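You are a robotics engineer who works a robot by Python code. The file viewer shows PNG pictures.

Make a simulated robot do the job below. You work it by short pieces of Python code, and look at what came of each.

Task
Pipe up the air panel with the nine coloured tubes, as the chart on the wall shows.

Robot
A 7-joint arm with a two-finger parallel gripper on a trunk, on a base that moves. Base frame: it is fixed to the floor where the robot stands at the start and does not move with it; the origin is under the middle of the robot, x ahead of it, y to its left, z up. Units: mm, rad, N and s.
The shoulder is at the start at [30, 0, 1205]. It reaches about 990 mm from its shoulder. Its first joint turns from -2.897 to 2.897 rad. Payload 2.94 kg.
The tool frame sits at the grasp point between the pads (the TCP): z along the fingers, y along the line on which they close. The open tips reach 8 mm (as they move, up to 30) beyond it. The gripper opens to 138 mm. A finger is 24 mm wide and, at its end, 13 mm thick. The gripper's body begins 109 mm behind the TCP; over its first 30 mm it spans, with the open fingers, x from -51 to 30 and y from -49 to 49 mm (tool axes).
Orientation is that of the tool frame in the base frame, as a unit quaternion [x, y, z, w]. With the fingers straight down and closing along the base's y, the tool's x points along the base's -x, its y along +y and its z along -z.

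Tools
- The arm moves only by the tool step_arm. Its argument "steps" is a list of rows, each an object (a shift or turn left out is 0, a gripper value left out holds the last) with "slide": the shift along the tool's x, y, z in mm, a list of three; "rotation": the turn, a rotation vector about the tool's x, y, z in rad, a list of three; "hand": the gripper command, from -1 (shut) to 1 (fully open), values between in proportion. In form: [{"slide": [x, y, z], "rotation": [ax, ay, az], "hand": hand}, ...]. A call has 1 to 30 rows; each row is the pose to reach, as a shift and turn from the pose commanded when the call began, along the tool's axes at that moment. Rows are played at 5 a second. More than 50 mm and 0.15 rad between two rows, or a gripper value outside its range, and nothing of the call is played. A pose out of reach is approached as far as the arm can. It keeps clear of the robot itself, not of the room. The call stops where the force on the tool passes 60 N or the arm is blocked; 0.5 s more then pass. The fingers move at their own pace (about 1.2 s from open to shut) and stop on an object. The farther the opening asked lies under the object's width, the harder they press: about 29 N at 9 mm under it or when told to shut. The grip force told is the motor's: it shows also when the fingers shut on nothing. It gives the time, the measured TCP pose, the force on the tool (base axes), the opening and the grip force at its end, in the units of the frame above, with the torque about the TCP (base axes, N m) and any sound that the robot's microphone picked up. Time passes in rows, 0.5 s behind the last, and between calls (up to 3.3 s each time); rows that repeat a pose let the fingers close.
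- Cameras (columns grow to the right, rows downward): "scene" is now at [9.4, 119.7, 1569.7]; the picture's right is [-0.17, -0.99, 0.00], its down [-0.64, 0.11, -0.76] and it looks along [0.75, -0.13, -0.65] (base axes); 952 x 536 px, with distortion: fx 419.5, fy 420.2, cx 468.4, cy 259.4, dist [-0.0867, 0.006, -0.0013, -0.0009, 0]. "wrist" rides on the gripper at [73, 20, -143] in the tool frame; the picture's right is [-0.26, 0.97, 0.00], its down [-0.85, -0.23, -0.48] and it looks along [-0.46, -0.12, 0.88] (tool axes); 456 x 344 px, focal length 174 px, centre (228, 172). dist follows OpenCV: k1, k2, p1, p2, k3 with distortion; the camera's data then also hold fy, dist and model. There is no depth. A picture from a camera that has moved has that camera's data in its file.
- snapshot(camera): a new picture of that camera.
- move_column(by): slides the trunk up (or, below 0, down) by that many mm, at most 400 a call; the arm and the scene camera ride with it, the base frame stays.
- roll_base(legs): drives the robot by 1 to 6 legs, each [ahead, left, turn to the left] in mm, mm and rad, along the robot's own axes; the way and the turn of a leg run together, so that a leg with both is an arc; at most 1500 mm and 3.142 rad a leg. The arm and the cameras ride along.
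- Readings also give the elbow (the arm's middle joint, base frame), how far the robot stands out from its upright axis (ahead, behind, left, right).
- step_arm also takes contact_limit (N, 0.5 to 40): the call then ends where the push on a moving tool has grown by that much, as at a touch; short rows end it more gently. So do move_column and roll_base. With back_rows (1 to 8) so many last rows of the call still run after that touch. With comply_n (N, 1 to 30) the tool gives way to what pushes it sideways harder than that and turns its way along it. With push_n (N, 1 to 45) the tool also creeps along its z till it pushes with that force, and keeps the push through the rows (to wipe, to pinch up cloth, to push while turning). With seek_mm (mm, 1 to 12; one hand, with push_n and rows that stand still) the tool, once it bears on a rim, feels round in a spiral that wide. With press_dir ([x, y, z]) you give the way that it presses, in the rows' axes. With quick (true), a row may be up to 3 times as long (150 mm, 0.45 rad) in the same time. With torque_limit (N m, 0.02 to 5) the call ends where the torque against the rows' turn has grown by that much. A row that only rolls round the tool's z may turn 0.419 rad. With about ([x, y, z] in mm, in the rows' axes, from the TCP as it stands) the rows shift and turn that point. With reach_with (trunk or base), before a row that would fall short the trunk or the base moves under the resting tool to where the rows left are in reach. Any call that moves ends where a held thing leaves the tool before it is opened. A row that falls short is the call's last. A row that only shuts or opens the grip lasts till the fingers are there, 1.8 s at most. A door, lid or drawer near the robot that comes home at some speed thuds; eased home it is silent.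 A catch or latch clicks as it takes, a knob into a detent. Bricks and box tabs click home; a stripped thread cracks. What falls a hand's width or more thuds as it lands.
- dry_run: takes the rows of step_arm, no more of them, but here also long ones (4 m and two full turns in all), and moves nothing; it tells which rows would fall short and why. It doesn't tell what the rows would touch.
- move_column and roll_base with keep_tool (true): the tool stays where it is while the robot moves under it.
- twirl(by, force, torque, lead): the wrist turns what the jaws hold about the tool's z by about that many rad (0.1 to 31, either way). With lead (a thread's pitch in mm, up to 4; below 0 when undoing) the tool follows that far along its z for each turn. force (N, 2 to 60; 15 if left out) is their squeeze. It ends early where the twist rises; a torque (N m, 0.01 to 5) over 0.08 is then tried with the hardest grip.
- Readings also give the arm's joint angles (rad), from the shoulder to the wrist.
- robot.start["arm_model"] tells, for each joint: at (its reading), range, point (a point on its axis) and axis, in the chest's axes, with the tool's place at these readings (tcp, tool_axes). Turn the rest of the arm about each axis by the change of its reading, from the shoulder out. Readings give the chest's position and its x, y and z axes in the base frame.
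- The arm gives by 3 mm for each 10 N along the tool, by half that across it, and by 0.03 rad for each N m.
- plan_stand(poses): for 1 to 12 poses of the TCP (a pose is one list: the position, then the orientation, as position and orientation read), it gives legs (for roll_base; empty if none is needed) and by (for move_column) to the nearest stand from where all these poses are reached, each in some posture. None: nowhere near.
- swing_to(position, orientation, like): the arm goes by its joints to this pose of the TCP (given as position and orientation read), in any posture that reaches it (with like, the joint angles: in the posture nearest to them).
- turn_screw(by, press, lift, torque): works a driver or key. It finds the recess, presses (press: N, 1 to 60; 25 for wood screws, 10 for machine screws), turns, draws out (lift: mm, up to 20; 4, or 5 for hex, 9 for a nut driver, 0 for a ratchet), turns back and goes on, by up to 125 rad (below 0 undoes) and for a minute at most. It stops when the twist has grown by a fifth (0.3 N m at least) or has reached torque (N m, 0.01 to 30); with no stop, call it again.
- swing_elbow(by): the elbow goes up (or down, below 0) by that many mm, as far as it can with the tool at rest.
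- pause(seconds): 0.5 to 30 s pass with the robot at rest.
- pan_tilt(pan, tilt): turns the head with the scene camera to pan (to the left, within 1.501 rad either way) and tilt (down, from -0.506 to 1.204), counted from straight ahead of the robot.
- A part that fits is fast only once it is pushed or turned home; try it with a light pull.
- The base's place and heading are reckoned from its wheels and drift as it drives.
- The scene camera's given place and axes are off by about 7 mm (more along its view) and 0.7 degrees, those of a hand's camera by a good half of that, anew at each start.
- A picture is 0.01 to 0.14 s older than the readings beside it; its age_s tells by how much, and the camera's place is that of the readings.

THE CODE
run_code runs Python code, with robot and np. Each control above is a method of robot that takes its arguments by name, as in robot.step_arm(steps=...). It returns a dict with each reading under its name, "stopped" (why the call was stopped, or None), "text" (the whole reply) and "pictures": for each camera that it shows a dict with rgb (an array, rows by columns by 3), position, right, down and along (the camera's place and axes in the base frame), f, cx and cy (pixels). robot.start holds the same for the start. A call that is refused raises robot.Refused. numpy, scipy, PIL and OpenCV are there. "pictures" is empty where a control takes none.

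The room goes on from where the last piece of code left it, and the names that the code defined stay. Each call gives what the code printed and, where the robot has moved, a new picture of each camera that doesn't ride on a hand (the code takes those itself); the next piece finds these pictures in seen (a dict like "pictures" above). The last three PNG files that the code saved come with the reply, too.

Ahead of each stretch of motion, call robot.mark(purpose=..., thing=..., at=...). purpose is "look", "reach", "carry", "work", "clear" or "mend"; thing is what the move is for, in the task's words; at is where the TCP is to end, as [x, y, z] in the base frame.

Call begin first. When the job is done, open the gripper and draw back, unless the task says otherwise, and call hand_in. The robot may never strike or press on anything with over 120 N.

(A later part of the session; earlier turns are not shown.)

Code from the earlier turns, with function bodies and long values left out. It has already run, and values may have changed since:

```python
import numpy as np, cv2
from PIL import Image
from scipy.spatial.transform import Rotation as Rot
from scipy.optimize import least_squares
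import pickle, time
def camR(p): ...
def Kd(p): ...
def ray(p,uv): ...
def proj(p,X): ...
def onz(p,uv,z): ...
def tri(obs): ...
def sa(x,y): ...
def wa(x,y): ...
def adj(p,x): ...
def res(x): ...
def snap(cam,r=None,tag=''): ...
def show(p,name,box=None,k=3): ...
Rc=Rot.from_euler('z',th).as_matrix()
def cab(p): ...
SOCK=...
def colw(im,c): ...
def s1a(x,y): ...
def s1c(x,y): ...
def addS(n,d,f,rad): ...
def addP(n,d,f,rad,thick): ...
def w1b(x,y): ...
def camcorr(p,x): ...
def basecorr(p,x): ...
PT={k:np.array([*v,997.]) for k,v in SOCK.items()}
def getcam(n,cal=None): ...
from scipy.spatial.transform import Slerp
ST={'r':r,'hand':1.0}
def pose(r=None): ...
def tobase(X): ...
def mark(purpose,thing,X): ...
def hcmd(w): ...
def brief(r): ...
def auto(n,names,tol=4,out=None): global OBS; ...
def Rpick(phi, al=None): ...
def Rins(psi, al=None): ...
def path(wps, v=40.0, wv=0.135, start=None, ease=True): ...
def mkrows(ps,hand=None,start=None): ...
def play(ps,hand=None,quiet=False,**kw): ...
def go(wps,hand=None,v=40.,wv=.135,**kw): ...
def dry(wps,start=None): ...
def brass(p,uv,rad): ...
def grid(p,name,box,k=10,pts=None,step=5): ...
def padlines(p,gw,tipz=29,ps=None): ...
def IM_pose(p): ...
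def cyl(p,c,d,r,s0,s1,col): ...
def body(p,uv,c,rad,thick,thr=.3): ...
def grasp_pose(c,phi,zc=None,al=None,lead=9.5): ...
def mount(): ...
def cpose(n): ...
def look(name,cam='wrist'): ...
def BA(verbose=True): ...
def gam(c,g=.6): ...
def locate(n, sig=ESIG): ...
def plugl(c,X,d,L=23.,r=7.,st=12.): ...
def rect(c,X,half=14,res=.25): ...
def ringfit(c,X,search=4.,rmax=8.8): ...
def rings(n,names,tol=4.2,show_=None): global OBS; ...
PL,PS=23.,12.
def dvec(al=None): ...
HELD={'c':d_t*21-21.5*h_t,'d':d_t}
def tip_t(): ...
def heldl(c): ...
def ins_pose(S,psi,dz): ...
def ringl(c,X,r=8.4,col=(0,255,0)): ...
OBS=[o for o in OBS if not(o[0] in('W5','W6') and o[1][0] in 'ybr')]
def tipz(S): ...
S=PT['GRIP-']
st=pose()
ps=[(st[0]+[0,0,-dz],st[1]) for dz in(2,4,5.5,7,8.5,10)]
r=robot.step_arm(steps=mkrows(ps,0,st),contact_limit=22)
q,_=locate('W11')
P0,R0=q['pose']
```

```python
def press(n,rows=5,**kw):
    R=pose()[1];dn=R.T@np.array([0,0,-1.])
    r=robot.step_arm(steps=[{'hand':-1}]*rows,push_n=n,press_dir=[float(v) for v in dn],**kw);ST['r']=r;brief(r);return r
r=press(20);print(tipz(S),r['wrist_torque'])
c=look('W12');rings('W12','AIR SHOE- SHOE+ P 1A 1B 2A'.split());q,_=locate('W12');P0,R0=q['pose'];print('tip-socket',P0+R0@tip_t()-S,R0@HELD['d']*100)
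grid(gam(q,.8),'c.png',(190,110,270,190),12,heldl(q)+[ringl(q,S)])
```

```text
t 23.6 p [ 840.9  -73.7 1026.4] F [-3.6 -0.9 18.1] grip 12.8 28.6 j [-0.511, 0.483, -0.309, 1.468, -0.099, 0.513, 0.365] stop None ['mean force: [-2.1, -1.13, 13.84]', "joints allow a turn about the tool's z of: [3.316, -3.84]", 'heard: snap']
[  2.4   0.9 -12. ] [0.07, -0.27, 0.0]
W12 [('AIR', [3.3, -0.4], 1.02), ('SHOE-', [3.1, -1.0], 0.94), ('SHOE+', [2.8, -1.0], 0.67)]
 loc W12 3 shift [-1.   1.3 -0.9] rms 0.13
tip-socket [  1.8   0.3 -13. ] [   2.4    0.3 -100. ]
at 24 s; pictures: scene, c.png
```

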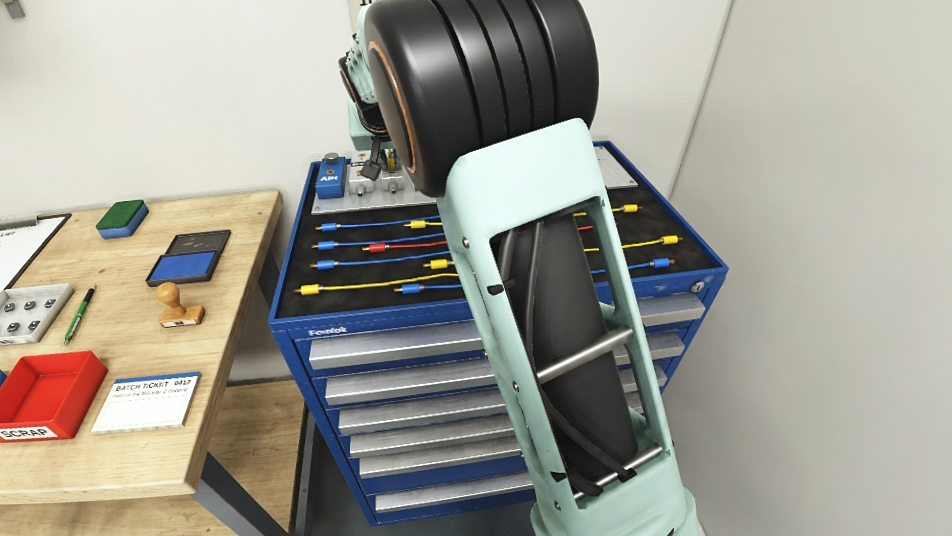

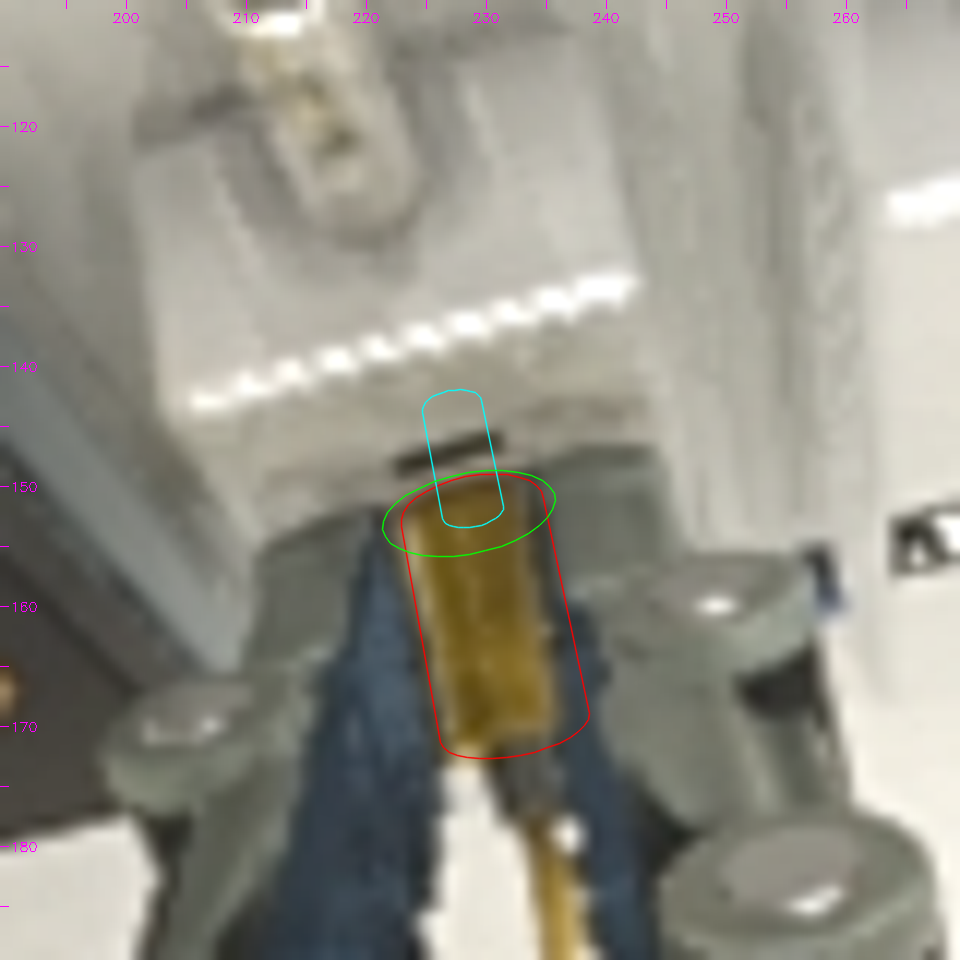

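```python
def shift(dv,hand=None,n=None,**kw):
    st=pose();dv=np.atleast_2d(dv)
    r=robot.step_arm(steps=mkrows([(st[0]+d,st[1]) for d in dv],hand,st),**kw);ST['r']=r;brief(r);return r
mark('work','light pull on the plug in GRIP -',pose()[0])
r=shift([[0,0,8],[0,0,15]],0);print(tipz(S))
Fz=(np.array(r['contact_force'])@Rc)[2]
if Fz>-3:
    r=shift([[0,0,min(8,(Fz+4.5)/1.2)]]*3,0);print(tipz(S))
c=look('W13');rings('W13','AIR SHOE- SHOE+ P 1A 1B 2A'.split());q,_=locate('W13');P0,R0=q['pose'];print('tip-socket',P0+R0@tip_t()-S,R0@HELD['d']*100)
grid(gam(q,.8),'c.png',(190,110,270,190),12,heldl(q)+[ringl(q,S)])
show(c,'a.png')
```

```text
t 24.3 p [ 841.5  -73.5 1026.9] F [-3.5  0.6 -0.1] grip 12.8 29.1 j [-0.501, 0.487, -0.298, 1.44, -0.091, 0.559, 0.353] stop None ["joints allow a turn about the tool's z of: [3.316, -3.84]"]
[  1.8   0.9 -12.1]
t 24.9 p [ 841.   -74.9 1026. ] F [-1.4 -0.9 -5.4] grip 12.8 28.8 j [-0.497, 0.487, -0.297, 1.435, -0.087, 0.569, 0.351] stop None ['mean force: [-1.01, 0.31, -5.42]', "joints allow a turn about the tool's z of: [3.316, -3.84]"]
[  1.1  -0.5 -13.1]
W13 [('SHOE-', [3.9, -0.2], 0.94)]
 loc W13 1 shift [-0.8  0.8 -1.5] rms 0.14
tip-socket [  0.3  -0.  -12.5] [  -0.6    0.2 -100. ]
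at 25 s; pictures: scene, c.png, a.png
```

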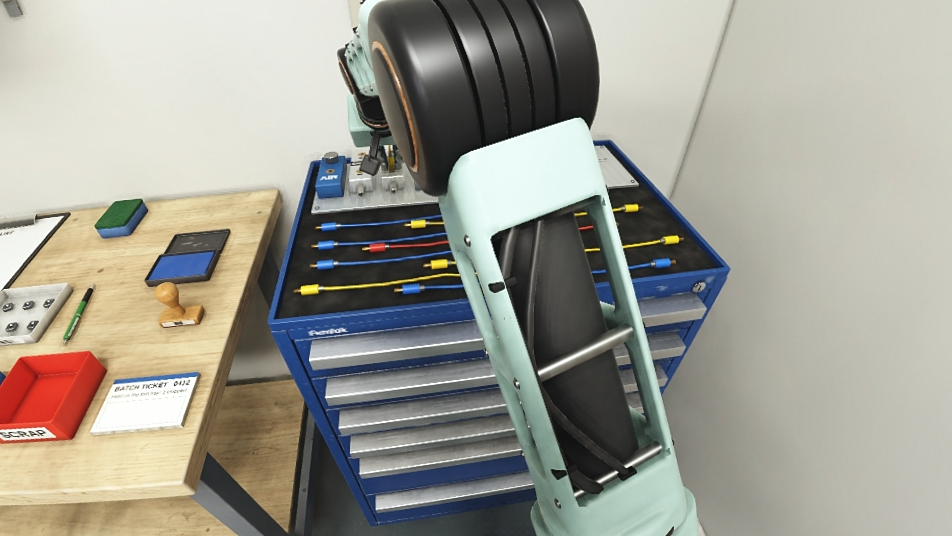

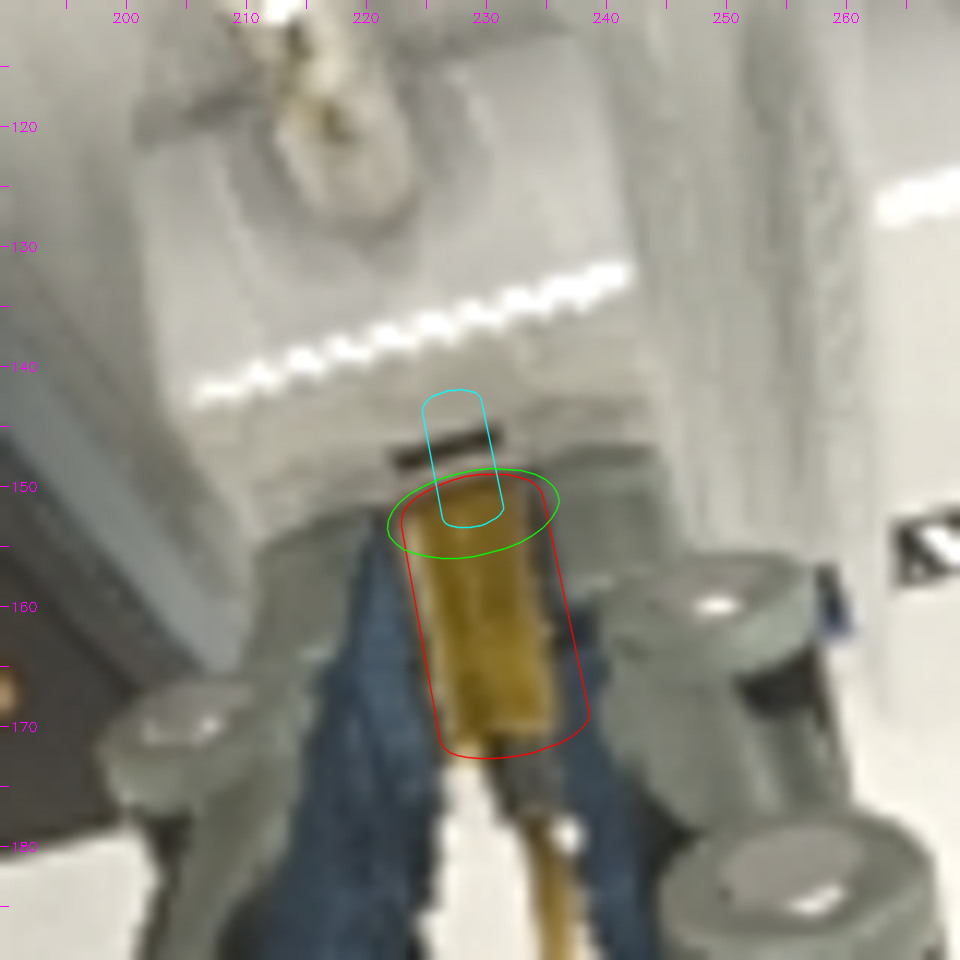

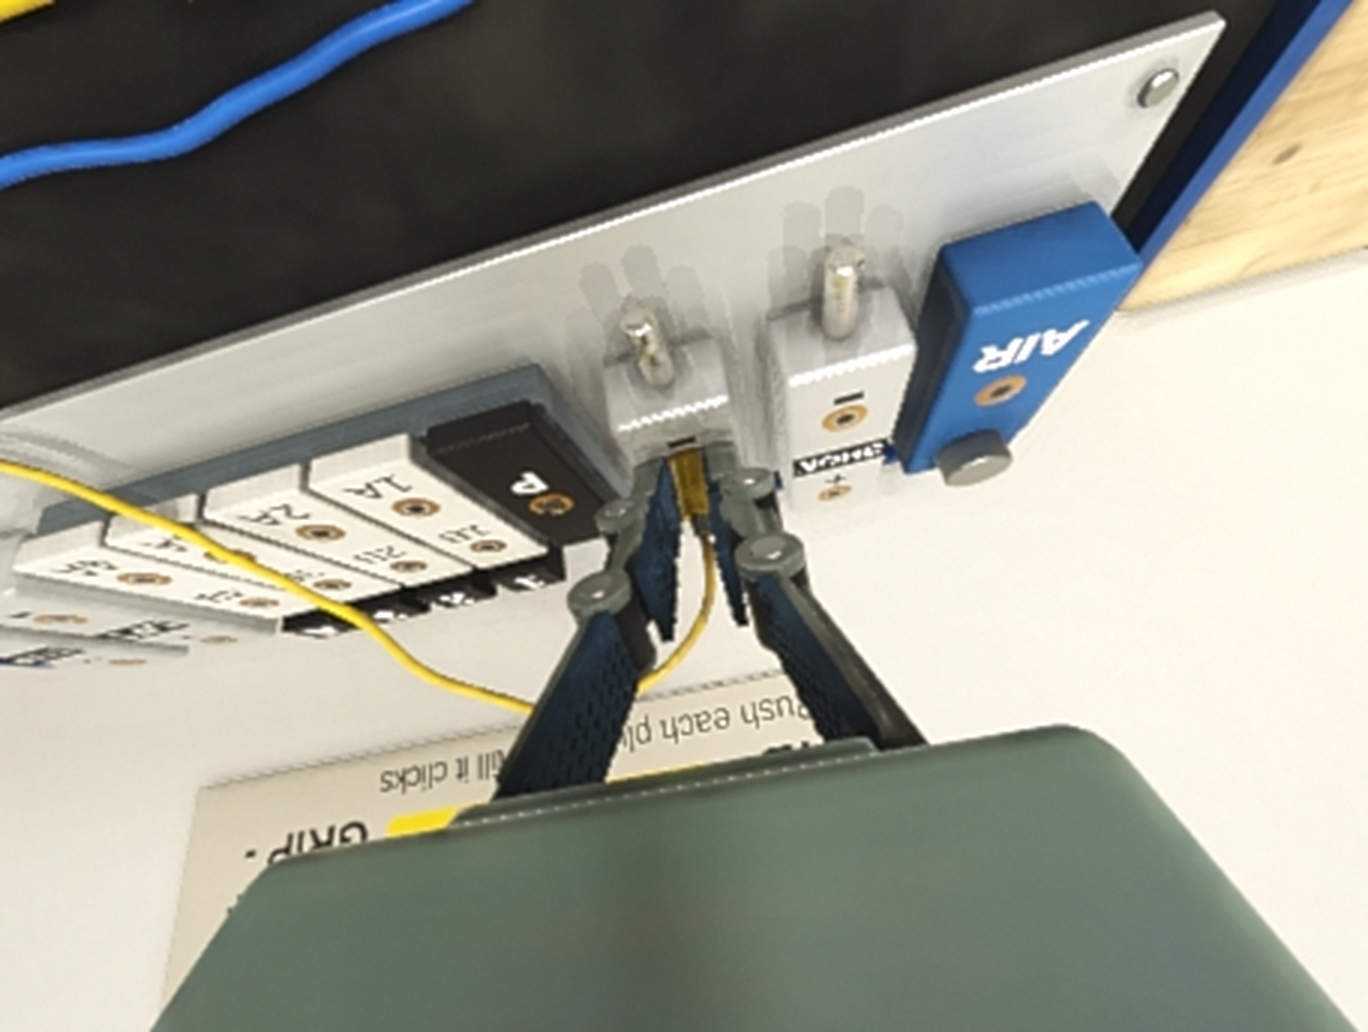

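```python
def release(back=45,w=24,then=(),v=40,thing='plug'):
    p,R=pose()
    out=p-R[:,2]*back+[0,0,4]
    mark('clear',thing,out)
    play([(p,R)],hand=w,quiet=True)
    return out,R
X8=onz(getcam('W8'),wa(281,838),967);print(X8,onz(getcam('W8'),wa(255,858),967))
out,R=release(thing='yellow plug in GRIP -')
Rg=Rpick(np.radians(-110));sl=Slerp([0,1],Rot.from_matrix([R,Rg]))
mark('reach','free end of the yellow tube',grasp_pose(X8,np.radians(-110))[0])
go([(out,R),(np.array([765,-170,1095.]),sl(.35).as_matrix()),(np.array([755,-280,1070.]),sl(.8).as_matrix())],hand=24)
c=look('W14');s=look('S14','scene')
show(c,'a.png');show(s,'b.png',(290,40,650,280),4)
```

```text
[ 755.6 -349.   967. ] [ 749.4 -368.1  967. ]
t 29.4 p [ 754.3 -279.7 1071.8] F [-0.4  0.7 -0.7] grip 23.8 0.0 j [-0.246, 1.061, -0.742, 0.288, 0.042, 2.014, -1.136] stop None ["joints allow a turn about the tool's z of: [0.0, 0.0]"]
at 29 s; pictures: scene, a.png, b.png
```

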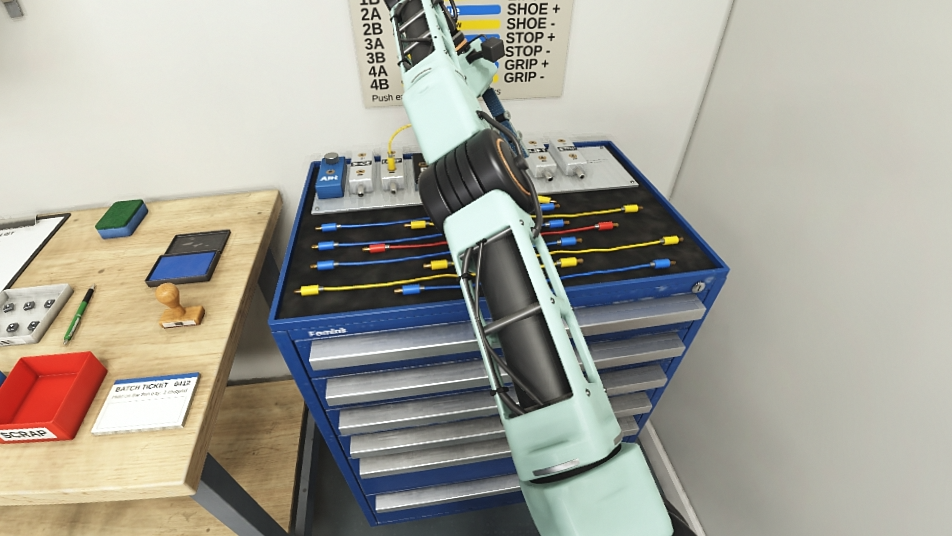

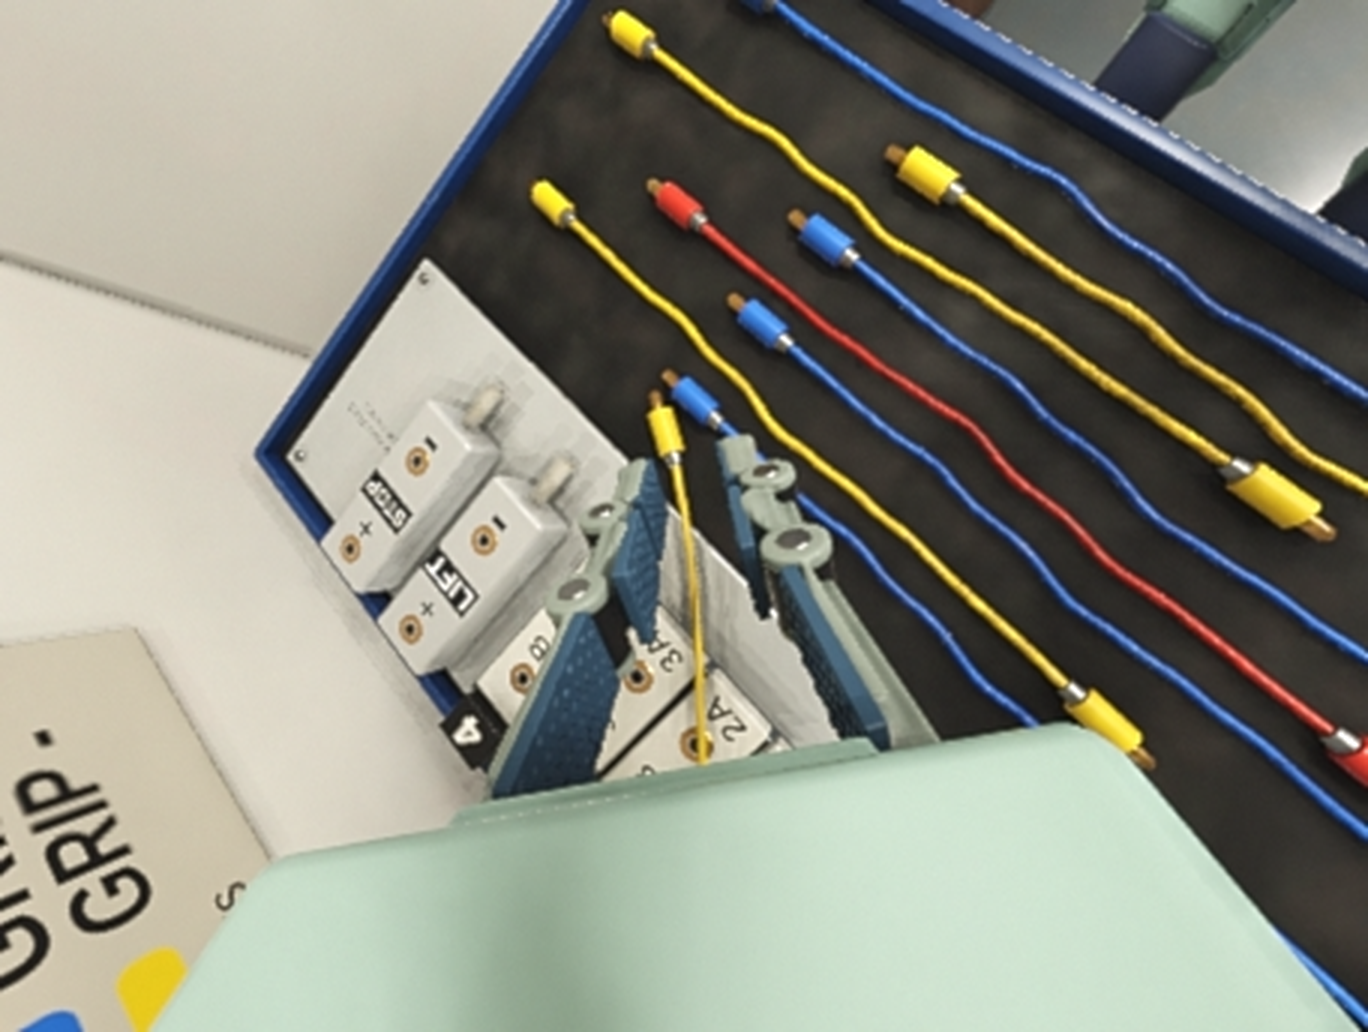

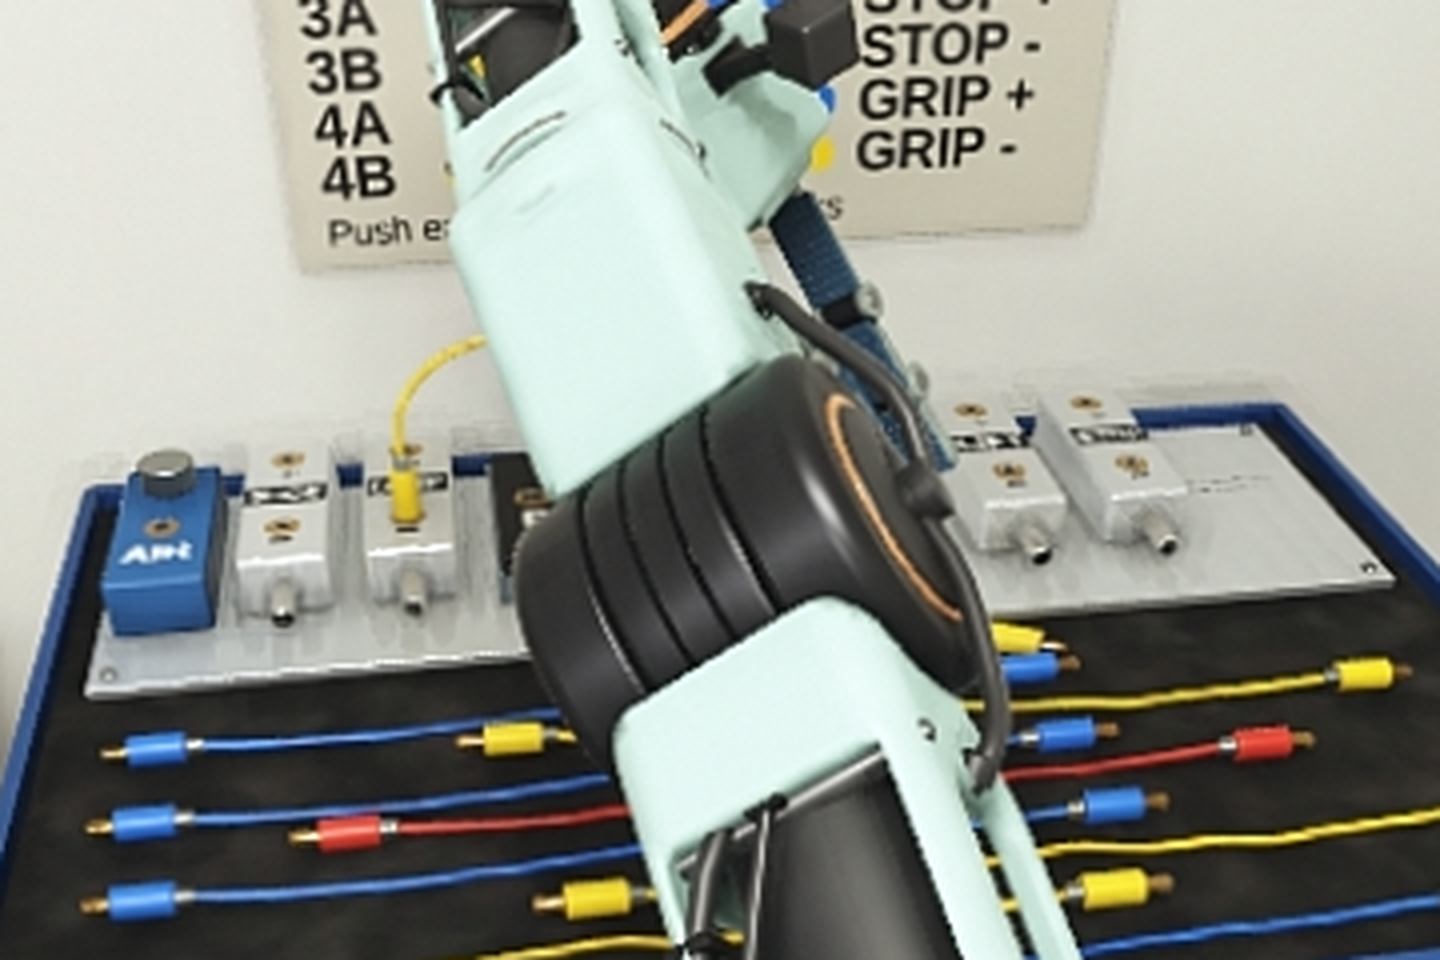

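```python
AM=robot.start['arm_model'];Q0=np.array(AM['at']);JP=np.array(AM['point']);JA=np.array(AM['axis']);JA/=np.linalg.norm(JA,axis=1)[:,None];JR=np.array(AM['range'])
def fk(qj):
    R=np.eye(3);t=np.zeros(3);pts=[]
    for i in range(7):
        pts.append(R@JP[i]+t)
        Ri=Rot.from_rotvec(JA[i]*(qj[i]-Q0[i])).as_matrix();t=R@(JP[i]-Ri@JP[i])+t;R=R@Ri
    return R@np.array(AM['tcp'])+t,R@np.array(AM['tool_axes']).T,pts
def chest(r=None):
    r=r or ST['r'];return np.array(r['chest position'])@Rc,Rc.T@np.array(r['chest axes']).T
cp,cR=chest();f_=fk(ST['r']['joint angles']);print(cp,cp+cR@f_[0],pose()[0],ST['r']['trunk travel left (down, up)'],cp+cR@f_[2][3],np.array(ST['r']['elbow'])@Rc)
def ik(p,R,q0=None,dch=(0,0,0),j3=0.):
    cp,cR=chest();cp=cp+dch;pl=cR.T@(p-cp);Rl=cR.T@R
    q0=np.array([0,.6,0,1.1,0,1.2,0]) if q0 is None else np.array(q0)
    def f(x):
        a,b,_=fk(x);return np.r_[a-pl,Rot.from_matrix(b@Rl.T).as_rotvec()*300,(x[2]-j3)*.5]
    o=least_squares(f,np.clip(q0,JR[:,0]+.01,JR[:,1]-.01),bounds=(JR[:,0],JR[:,1]))
    return o.x.round(2).tolist(),round(float(np.linalg.norm(o.fun[:6])),1)
for dch in [(0,0,0),(0,0,100),(55,0,0),(55,0,100)]:
    print(dch)
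    for X,ph in [((752,-350),-112),((740,-330),-125),((700,-300),-135),((620,-300),-145),((740,-130),125),((620,-130),145),((556,-90),90)]:
        g,R=grasp_pose([*X,967],np.radians(ph));print('  ',X,ph,*ik(g,R,[0,.6,0,1.1,.5*np.sign(ph),1.6,1.5*np.sign(ph)],dch))
    for k in('1A','STOP+'):
        g,R=ins_pose(PT[k],0,-12);print('  ',k,*ik(g,R,None,dch))
rings('W14','STOP- STOP+ LIFT- LIFT+ 4B 3A'.split())
c=getcam('W14');grid(gam(c,.8),'a.png',(200,115,260,175),16)
s=getcam('S14');grid(gam(s,.8),'b.png',(525,185,575,220),20)
```

```text
[ 122.8 -231.3 1015.7] [ 753.5 -280.6 1070.2] [ 754.3 -279.7 1071.8] [-235.0, 218.0] [ 474.8 -172.5 1169.4] [ 474.8 -171.2 1169.2]
(0, 0, 0)
   (752, -350) -112 [-0.13, 1.13, -0.0, 0.47, -0.79, 1.94, -1.2] 0.0
   (740, -330) -125 [-0.28, 1.23, -0.86, 0.4, -0.0, 2.01, -1.22] 23.9
   (700, -300) -135 [-0.36, 1.14, -0.82, 0.63, -0.0, 2.01, -1.05] 29.1
   (620, -300) -145 [-0.41, 1.01, -0.79, 0.91, -0.0, 2.01, -0.9] 6.0
   (740, -130) 125 [0.28, 1.23, 0.86, 0.4, 0.0, 2.01, 1.22] 23.6
   (620, -130) 145 [0.34, 1.01, 0.73, 0.88, 0.06, 2.01, 0.93] 0.1
   (556, -90) 90 [0.22, 0.24, 0.0, 2.01, 0.89, 1.29, 0.91] 0.0
   1A [-0.1, 0.37, 0.0, 1.59, -0.14, 0.48, 0.21] 0.0
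   STOP+ [0.35, 0.74, -0.0, 0.99, 0.32, 0.77, -0.5] 0.0
(0, 0, 100)
   (752, -350) -112 [-0.13, 1.17, -0.0, 0.67, -0.74, 1.76, -1.02] 0.0
   (740, -330) -125 [-0.21, 1.41, -0.76, 0.26, -0.01, 2.01, -1.1] 10.0
   (700, -300) -135 [-0.28, 1.31, -0.68, 0.5, -0.0, 2.01, -0.92] 9.5
   (620, -300) -145 [-0.09, 1.02, -0.0, 0.98, -0.41, 1.92, -0.5] 0.0
   (740, -130) 125 [0.21, 1.41, 0.75, 0.26, 0.01, 2.01, 1.1] 9.7
   (620, -130) 145 [0.05, 1.01, 0.0, 0.99, 0.45, 1.89, 0.54] 0.0
   (556, -90) 90 [0.22, 0.43, 0.0, 2.09, 0.98, 1.13, 0.68] 0.0
   1A [-0.1, 0.49, -0.0, 1.73, -0.28, 0.24, 0.36] 0.0
   STOP+ [0.35, 0.81, 0.0, 1.16, 0.43, 0.55, -0.64] 0.0
(55, 0, 0)
   (752, -350) -112 [-0.14, 0.84, -0.0, 1.02, -0.74, 1.76, -1.0] 0.0
   (740, -330) -125 [-0.13, 0.98, -0.0, 0.76, -0.66, 1.99, -0.92] 0.0
   (700, -300) -135 [-0.28, 0.96, -0.35, 0.84, -0.33, 2.01, -0.85] 0.0
   (620, -300) -145 [-0.1, 0.73, -0.0, 1.22, -0.41, 1.96, -0.51] 0.0
   (740, -130) 125 [0.13, 0.98, 0.0, 0.76, 0.67, 1.98, 0.92] 0.0
   (620, -130) 145 [0.06, 0.72, 0.0, 1.24, 0.45, 1.94, 0.56] 0.0
   (556, -90) 90 [0.25, 0.11, 0.0, 2.18, 0.89, 1.28, 0.86] 0.0
   1A [-0.11, 0.23, -0.0, 1.8, -0.18, 0.43, 0.26] 0.0
   STOP+ [0.38, 0.57, 0.0, 1.28, 0.39, 0.66, -0.61] 0.0
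(55, 0, 100)
   (752, -350) -112 [-0.14, 0.95, -0.0, 1.12, -0.72, 1.61, -0.86] 0.0
   (740, -330) -125 [-0.13, 1.06, -0.0, 0.89, -0.62, 1.82, -0.78] 0.0
   (700, -300) -135 [-0.14, 1.03, -0.0, 0.95, -0.5, 1.88, -0.62] 0.0
   (620, -300) -145 [-0.1, 0.85, -0.0, 1.31, -0.39, 1.77, -0.43] 0.0
   (740, -130) 125 [0.13, 1.06, 0.0, 0.89, 0.62, 1.81, 0.78] 0.0
   (620, -130) 145 [0.06, 0.84, 0.0, 1.32, 0.43, 1.75, 0.46] 0.0
   (556, -90) 90 [0.25, 0.33, 0.0, 2.27, 0.99, 1.1, 0.6] 0.0
   1A [-0.11, 0.36, -0.0, 1.93, -0.45, 0.17, 0.54] 0.0
   STOP+ [0.38, 0.66, 0.0, 1.43, 0.57, 0.45, -0.82] 0.0
W14 [('STOP-', [0.2, -0.8], 0.58), ('STOP+', [0.0, -1.1], 0.55), ('LIFT-', [0.3, -1.0], 0.53), ('LIFT+', [0.8, -1.2], 0.63), ('4B', [0.4, -0.8], 1.01), ('3A', [0.6, -1.3], 1.21)]
at 29 s; pictures: a.png, b.png
```

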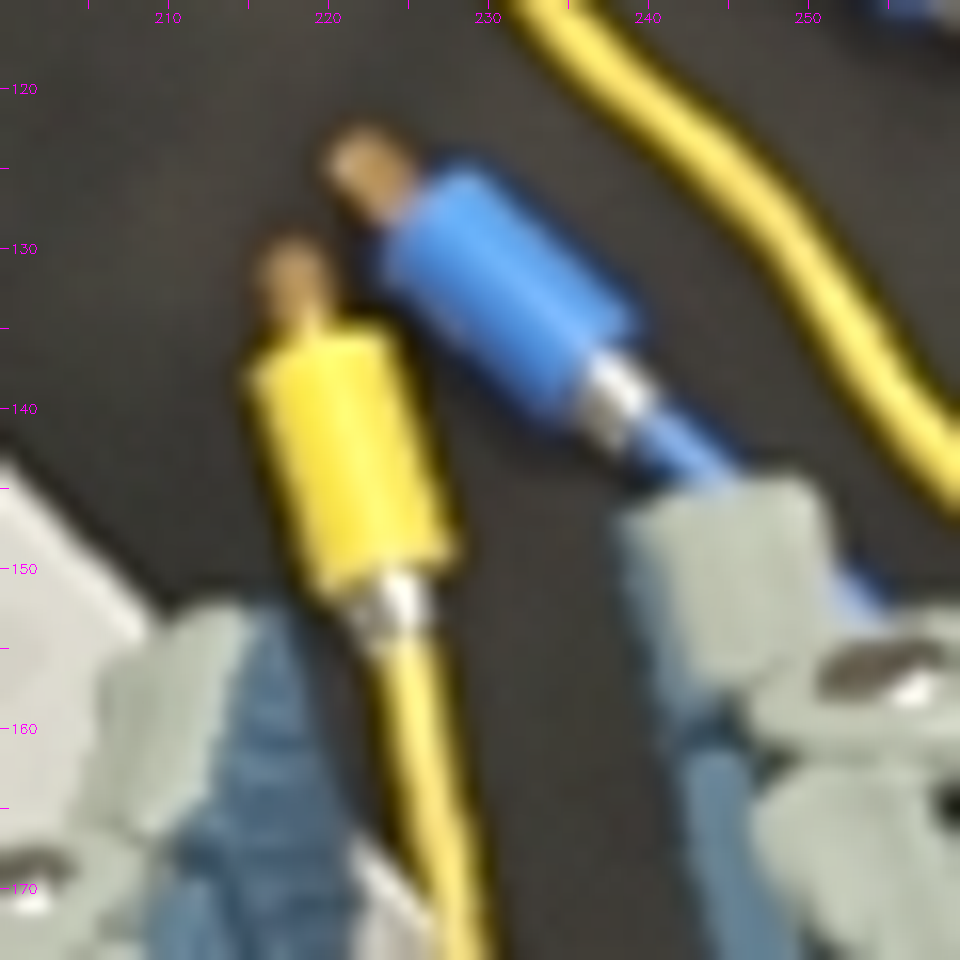

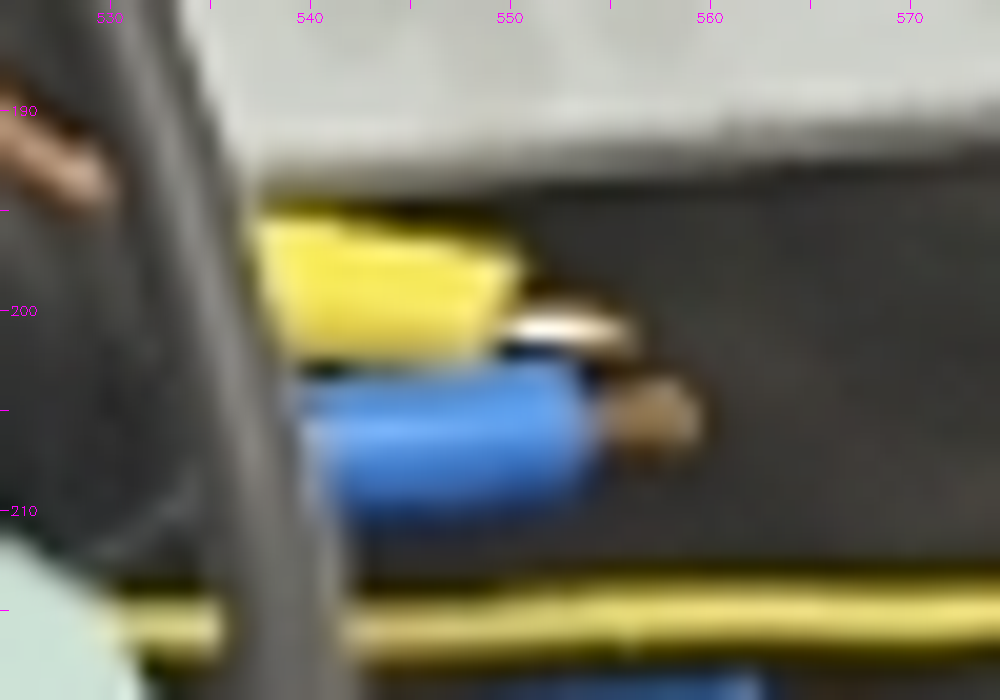

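```python
print('handle',tri([(getcam('S2'),(310,366)),(getcam('W2'),wa(1307,59))]),tri([(getcam('S1'),(349,435)),(getcam('W1'),wa(1046,131))]))
def chroma(im,c):
    f=im.astype(np.float32);s=f.sum(2)/3+25
    R,G,B=f[...,0],f[...,1],f[...,2]
    if c=='y':v=(np.minimum(R,G)-B)/s;return np.clip((v-.12)/.5,0,1)
    if c=='b':v=(B-R)/s;return np.clip((v-.05)/.6,0,1)
    if c=='r':v=(R-np.maximum(G,B))/s;return np.clip((v-.3)/.6,0,1)
a24=np.linspace(0,2*np.pi,24,endpoint=False)
def rend(c,X,d,box,k=4):
    n=np.cross(d,[0.1,0.2,1.]);n/=np.linalg.norm(n);m=np.cross(d,n);ring=np.outer(np.cos(a24),n)+np.outer(np.sin(a24),m)
    parts=[(1,[(7,-PL/2),(7,PL/2)]),(2,[(3,PL/2),(3,PL/2+PS-1.5),(2,PL/2+PS)]),(3,[(4.3,-PL/2),(4.3,-PL/2-7)]),(4,[(2.7,-PL/2-7),(2.7,-PL/2-13)])]
    sc=(c['position']-X)@d
    order=sorted(parts,key=lambda p:-max(0,min(s for _,s in p[1])-sc,sc-max(s for _,s in p[1])))
    W_,H_=box[2]-box[0],box[3]-box[1];lab=np.zeros((H_*k,W_*k),np.uint8)
    for l,rs in order:
        uv=proj(c,np.vstack([X+d*s+ring*r for r,s in rs]))
        h=cv2.convexHull(np.round(((uv-box[:2]+.5)*k-.5)*16).astype(np.int32));cv2.fillConvexPoly(lab,h,l,cv2.LINE_8,4)
    return [cv2.GaussianBlur(cv2.resize((lab==l).astype(np.float32),(W_,H_),interpolation=cv2.INTER_AREA),(0,0),.7) for l in(1,2,3,4)]
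def dirv(phi,pit): return np.array([np.cos(phi)*np.cos(pit),np.sin(phi)*np.cos(pit),-np.sin(pit)])
ZP=967.2
def zrest(pit): return ZP-7+max(7*np.cos(pit)+PL/2*abs(np.sin(pit)),(PL/2+PS-2)*np.sin(pit)+3*np.cos(pit))
def fitplug(cams,col,X0,phi,pit=0.,rest=True,fixpit=False,out=None):
    from scipy.optimize import minimize
    V=[]
    for c in cams:
        d=dirv(phi,pit);uv=proj(c,np.array([X0+d*26,X0-d*26]));mg=13*c['f']/((X0-c['position'])@camR(c)[:,2])
        H_,W_=c['rgb'].shape[:2]
        box=np.r_[np.clip(uv.min(0)-mg,0,None),np.minimum(uv.max(0)+mg,[W_,H_])].astype(int)
        t=c['rgb'][box[1]:box[3],box[0]:box[2]];f=t.astype(np.float32)
        br=np.clip(((f[...,0]-f[...,2])/(f.sum(2)/3+25)-.2)/.35,0,1)*(f[...,1]>.55*f[...,0])
        V.append((c,box,chroma(t,col),br,t))
    def un(x):
        pt=pit if fixpit else x[4]/25
        return np.array([x[0],x[1],zrest(pt) if rest else x[2]]),x[3]/25,pt
    def cost(x):
        X,ph,pt=un(x);d=dirv(ph,pt);e=0
        for c,box,M,br,t in V:
            b,s,f,tu=rend(c,X,d,box)
            if col=='y': e+=((M-b-tu-.55*s)**2).sum()+.7*((br-b-tu-s)**2).sum()
            else: e+=((M-b-tu)**2).sum()+.7*((br-s)**2).sum()
        return e+(0 if not rest else 1e-3*(x[2]-X0[2])**2)+(1e-3*(x[4]-pit*25)**2 if fixpit else 0)
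    x=np.r_[X0,phi*25,pit*25]
    for stp in(2.5,.8):
        x=minimize(cost,x,method='Nelder-Mead',options=dict(xatol=.05,fatol=.02,maxfev=350,initial_simplex=np.vstack([x,x+stp*np.eye(5)]))).x
    X,ph,pt=un(x)
    if out:
        T=[]
        for c,box,M,br,t in V:
            k=max(3,int(520/(box[3]-box[1])));k=min(k,int(700/(box[2]-box[0])));im=grid(gam(c,.8),None,tuple(int(v) for v in box),k,plugl(c,X,dirv(ph,pt))+[cyl(c,X,dirv(ph,pt),4.3,-PL/2-7,-PL/2,(0,255,0))])
            T.append(np.pad(im,((0,540-im.shape[0]),(0,5),(0,0))))
        Image.fromarray(np.hstack(T)).save(out)
    print('plug',col,X,'phi',round(np.degrees(ph),1),'pitch',round(np.degrees(pt),1),'cost',round(cost(x),1))
    return X,ph,pt
q,_=locate('W14')
t=time.time()
Xb=fitplug([q],'b',onz(q,(230.5,133),967),-np.pi/2,fixpit=True,out='b.png')
Xy=fitplug([q],'y',onz(q,(221.5,143.5),967),np.radians(-115),out='a.png');print(time.time()-t)
s=getcam('S14');print(tri([(q,(217.7,130.5)),(s,(555.7,201.5))]),tri([(q,(221.7,123.7)),(s,(559,205.3))]))
grid(gam(s,.8),'c.png',(525,185,575,220),20,plugl(s,Xy[0],dirv(*Xy[1:]))+plugl(s,Xb[0],dirv(*Xb[1:])))
```

```text
handle (array([481.5,  55.1, 916.9]), [3.5, 3.5]) (array([477.9,  43.4, 918.9]), [8.9, 8.9])
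 loc W14 6 shift [-0.3  0.8 -0.1] rms 0.13
plug b [ 729.  -345.7  967.2] phi -89.1 pitch 0.0 cost 270.3
plug y [ 753.2 -345.9  968.5] phi -120.0 pitch -6.8 cost 161.2
0.8311574459075928
(array([ 741.6, -367.9,  966.7]), [0.1, 0.1]) (array([ 729.2, -370.3,  966.3]), [0.0, 0.0])
at 29 s; pictures: b.png, a.png, c.png
```

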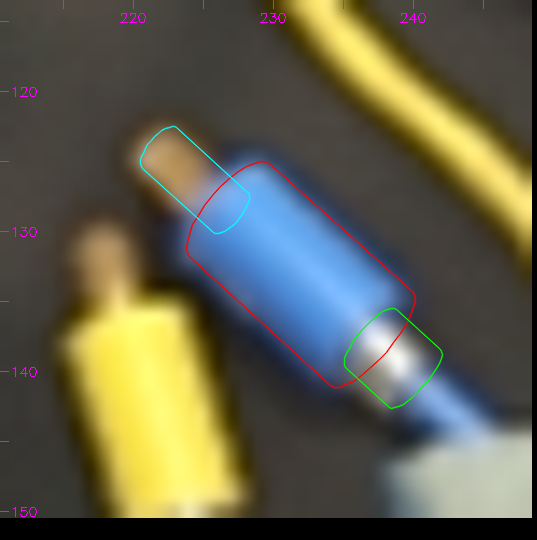

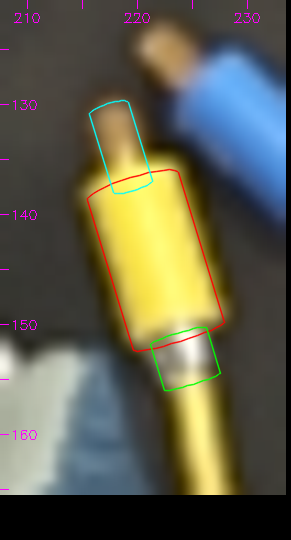

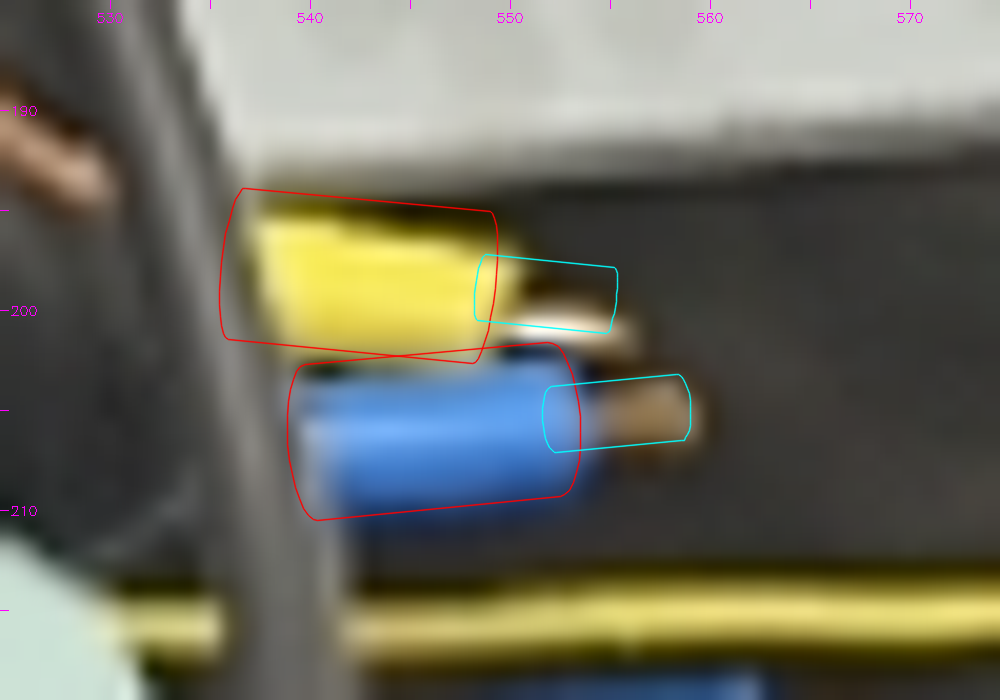

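```python
rings('W12','AIR SHOE- SHOE+ P 1A 1B 2A 2B'.split(),tol=7);rings('W13','AIR SHOE- SHOE+ P 1A 1B 2A 2B'.split(),tol=7)
D,E=BA(list(SOCK))
PT0={k:v.copy() for k,v in PT.items()}
g,Rg=grasp_pose([752.8,-347,967],np.radians(-119))
mark('reach','free end of the yellow tube',g)
r=robot.roll_base(legs=[[52,0,0]],keep_tool=True);ST['r']=r;brief(r);print(r['robot x, y, heading'],r['stands out'],chest()[0])
c=look('W15');rings('W15','STOP- STOP+ LIFT- LIFT+ 4B 3A'.split(),tol=7)
q,x=locate('W15',np.array([5,5,1,.0015,.0015,.004]));print(camR(c)@x[3:]*1000)
show(c,'a.png')
```

```text
W12 [('AIR', [3.3, -0.4], 1.02), ('SHOE-', [3.1, -1.0], 0.94), ('SHOE+', [2.8, -1.0], 0.67), ('P', [3.9, -2.0], 1.06), ('1A', [3.5, -2.3], 1.07), ('1B', [3.9, -2.5], 1.11), ('2A', [3.5, -3.0], 1.11), ('2B', [4.4, -3.0], 0.98)]
W13 [('AIR', [4.3, 1.1], 0.92), ('SHOE-', [3.9, -0.2], 0.94), ('SHOE+', [4.8, -0.2], 0.73), ('P', [4.0, -2.3], 1.17), ('1A', [3.5, -2.8], 1.26), ('1B', [4.5, -2.9], 1.18), ('2A', [3.5, -3.5], 1.11), ('2B', [4.8, -3.5], 1.22)]
S [ -4.4   1.5 -11.9] [ 0.4 -2.2 -4.3] W [-1.9 -1.5 -8.9] [-1.5 -3.6  0.4] sdW [0.3 0.5 0.5] [1.6 1.2 1.1] {'o': array([11.8, 69.6,  7.2]), 'n': array([11.3, 11.8, 28.3]), 'h1': array([12.7, 26. , -6.7]), 'h2': array([ 12.7,  26.8, -47.5]), 't': array([12. , 22.5, 28.5])}
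  S0 0.11 [-0.1  0.1  0. ] [-0.8 -0.3  0. ]
  W0 0.11 [ 0.1 -0.1 -0.2] [ 0.   0.1 -0.1]
  S1 0.1 [ 0.2 -0.   0.1] [-0.2 -0.4  0. ]
  W1 0.14 [-0.6  0.3  0.5] [0.3 0.4 0.3]
  W2 0.12 [ 0.6 -0.3 -0.8] [-1.1 -0.4  0.2]
  S2 0.19 [ 0.1 -0.2  0.2] [ 0.3 -0.2 -0.4]
  W3 0.14 [-0.2  0.4 -0.2] [0.6 0.4 0.1]
  W4 0.14 [ 0.3 -0.3  0.5] [-0.2  0.2 -0.5]
  W5 0.05 [ 0.  -1.2 -0.3] [-0.6  0.1 -0.5]
  W6 0.06 [-0.4 -0.2 -0.5] [-0.1  0.4 -0. ]
  W8 0.07 [ 0.5 -0.2  0.4] [-0.2 -0.9 -0.2]
  W9 0.06 [ 0.7 -0.2  0.8] [-0.2 -1.   0.4]
  W10 0.06 [-1.   0.7  0.5] [ 0.2 -0.1  0.7]
  W11 0.06 [0.4 0.4 0.1] [ 0.6 -0.3  0.2]
  W12 0.06 [-0.8  0.3 -0.2] [0.6 0.3 0. ]
  W13 0.07 [ 0.1  0.1 -0.9] [-0.4  0.7  0. ]
  W14 0.06 [-0.3  0.1 -0.1] [-0.   0.4  0. ]
AIR [869.8  43.2 995.9] [0.6 0.5 0.6]
SHOE- [861.1 -14.7 995.5] [0.5 0.4 0.6]
SHOE+ [932.3 -14.8 995.4] [0.7 0.4 0.6]
GRIP- [861.3 -74.9 995.5] [0.5 0.3 0.6]
GRIP+ [932.5 -75.  995.5] [0.7 0.4 0.6]
P [ 870.5 -135.9  995.4] [0.7 0.4 0.7]
1A [ 845.6 -180.   995.2] [0.5 0.4 0.6]
1B [ 896.  -180.2  995.2] [0.6 0.4 0.6]
2A [ 845.5 -222.1  995.3] [0.6 0.5 0.6]
2B [ 895.6 -222.2  995.3] [0.8 0.6 0.6]
3A [ 845.8 -264.1  995.2] [0.7 0.5 0.6]
3B [ 896.  -264.7  995.2] [1.  0.7 0.6]
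4A [ 845.4 -306.2  995.3] [0.7 0.6 0.6]
4B [ 895.9 -306.5  995.2] [0.7 0.6 0.6]
LIFT- [ 861.4 -375.2  995.5] [0.7 0.7 0.6]
LIFT+ [ 932.7 -375.4  995.5] [0.8 0.8 0.6]
STOP- [ 861.5 -440.3  995.5] [0.8 0.8 0.6]
STOP+ [ 932.6 -440.4  995.5] [1.  0.9 0.6]
t 29.8 p [ 754.3 -279.9 1072. ] F [-0.1 -0.2  0.2] grip 23.8 0.0 j [-0.244, 1.059, -0.74, 0.288, 0.042, 2.014, -1.134] stop None ['cut short: leg 1']
[192.6, -172.2, 0.359] [724.0, 283.0, 283.0, 283.0] [ 122.8 -231.3 1015.8]
W15 [('STOP-', [0.4, -0.0], 0.62), ('STOP+', [0.4, -0.2], 0.55), ('LIFT-', [0.5, -0.2], 0.67), ('LIFT+', [0.6, -0.2], 0.46), ('4B', [0.5, -0.0], 0.91), ('3A', [0.4, -0.2], 1.1)]
 loc W15 6 shift [-0.4  0.1 -0.1] rms 0.04
[-0.1  0.   0. ]
at 30 s; pictures: scene, a.png
```

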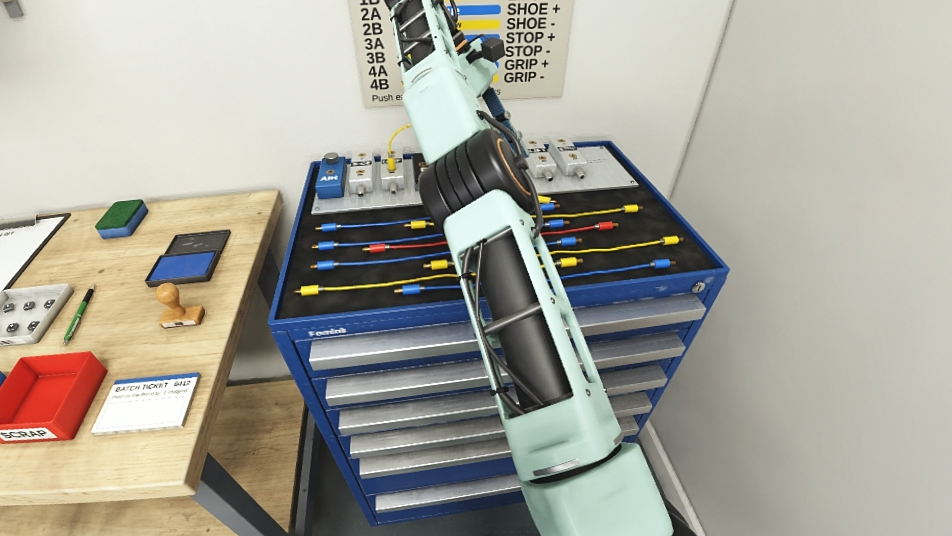

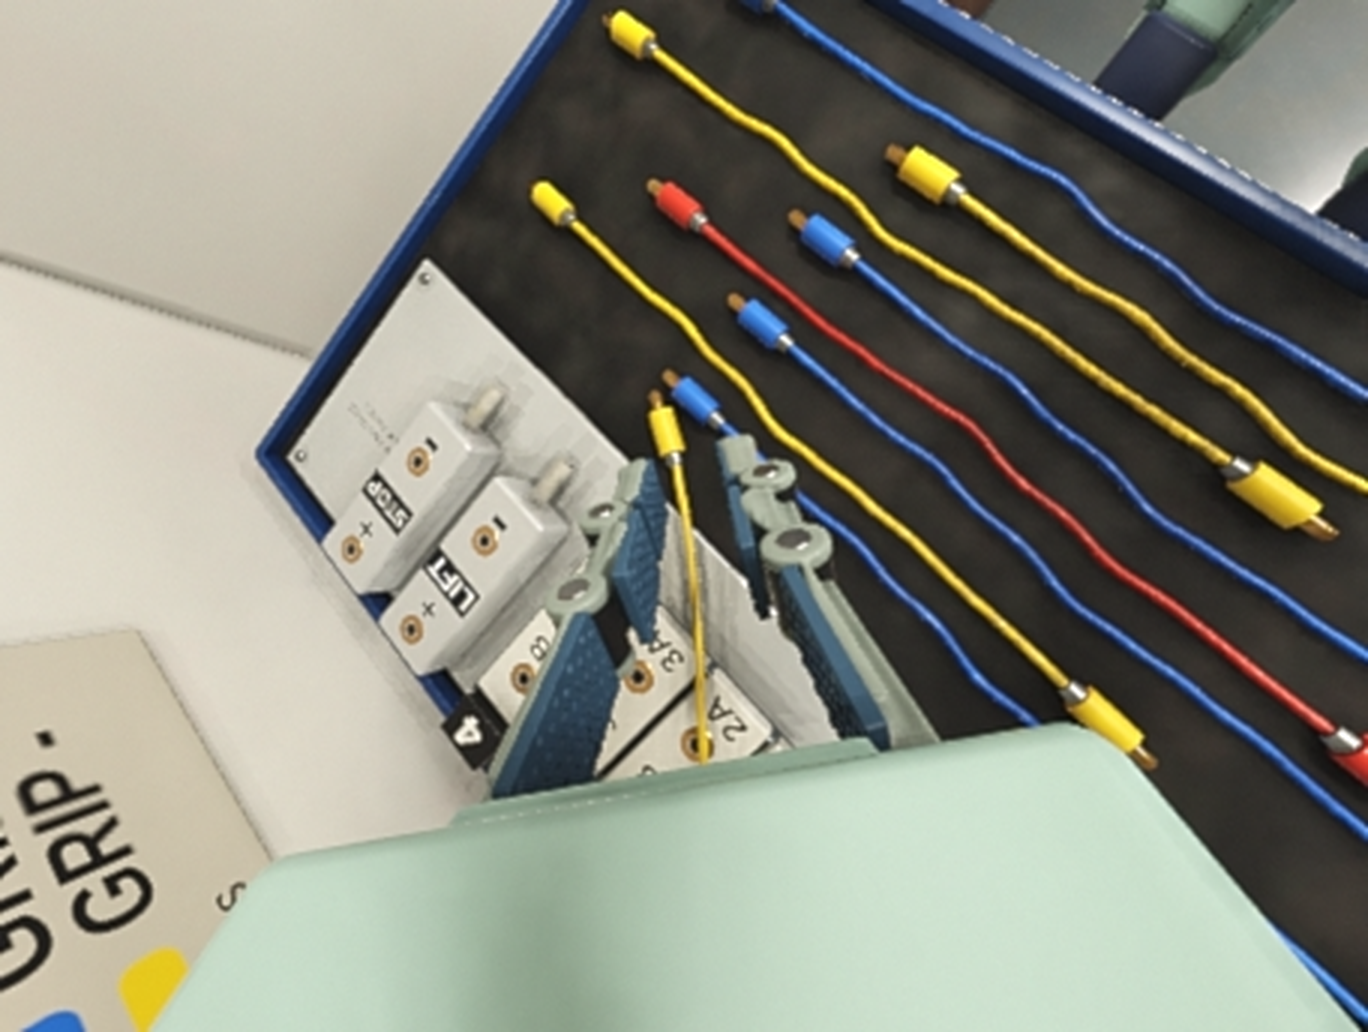

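```python
r=robot.roll_base(legs=[[52,0,0]]);ST['r']=r;brief(r);print(r['robot x, y, heading'],r['stands out'],chest()[0])
c=look('W15');show(c,'a.png')
rings('W15','STOP- STOP+ LIFT- LIFT+ 4B 4A 3A 3B'.split(),tol=7,show_='b.png')
q,x=locate('W15',np.array([5,5,1,.0015,.0015,.004]));print(camR(c)@x[3:]*1000)
```

```text
t 31.0 p [ 807.1 -279.6 1071.5] F [ 0.5 -0.2  0.8] grip 23.8 0.0 j [-0.244, 1.059, -0.74, 0.288, 0.042, 2.014, -1.134] stop None []
[244.2, -156.5, 0.352] [724.0, 283.0, 283.0, 283.0] [ 176.  -231.7 1016. ]
Traceback (most recent call last):
  File "code30", line 4, in <module>
    rings('W15','STOP- STOP+ LIFT- LIFT+ 4B 4A 3A 3B'.split(),tol=7,show_='b.png')
    ~~~~~^^^^^^^^^^^^^^^^^^^^^^^^^^^^^^^^^^^^^^^^^^^^^^^^^^^^^^^^^^^^^^^^^^^^^^^^^
  File "code19", line 29, in rings
    f=ringfit(c,PT[k])
  File "code19", line 20, in ringfit
    s=minimize(cost,o,method='Nelder-Mead',options=dict(xatol=.03,fatol=1e-4,initial_simplex=o+np.array([[0,0],[.6,0],[0,.6]])))
  File "code19", line 8, in cost
    bins=(r_/.45).astype(int);nb=bins.max()+1
                                 ~~~~~~~~^^
ValueError: zero-size array to reduction operation maximum which has no identity
at 31 s; pictures: scene, a.png
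```

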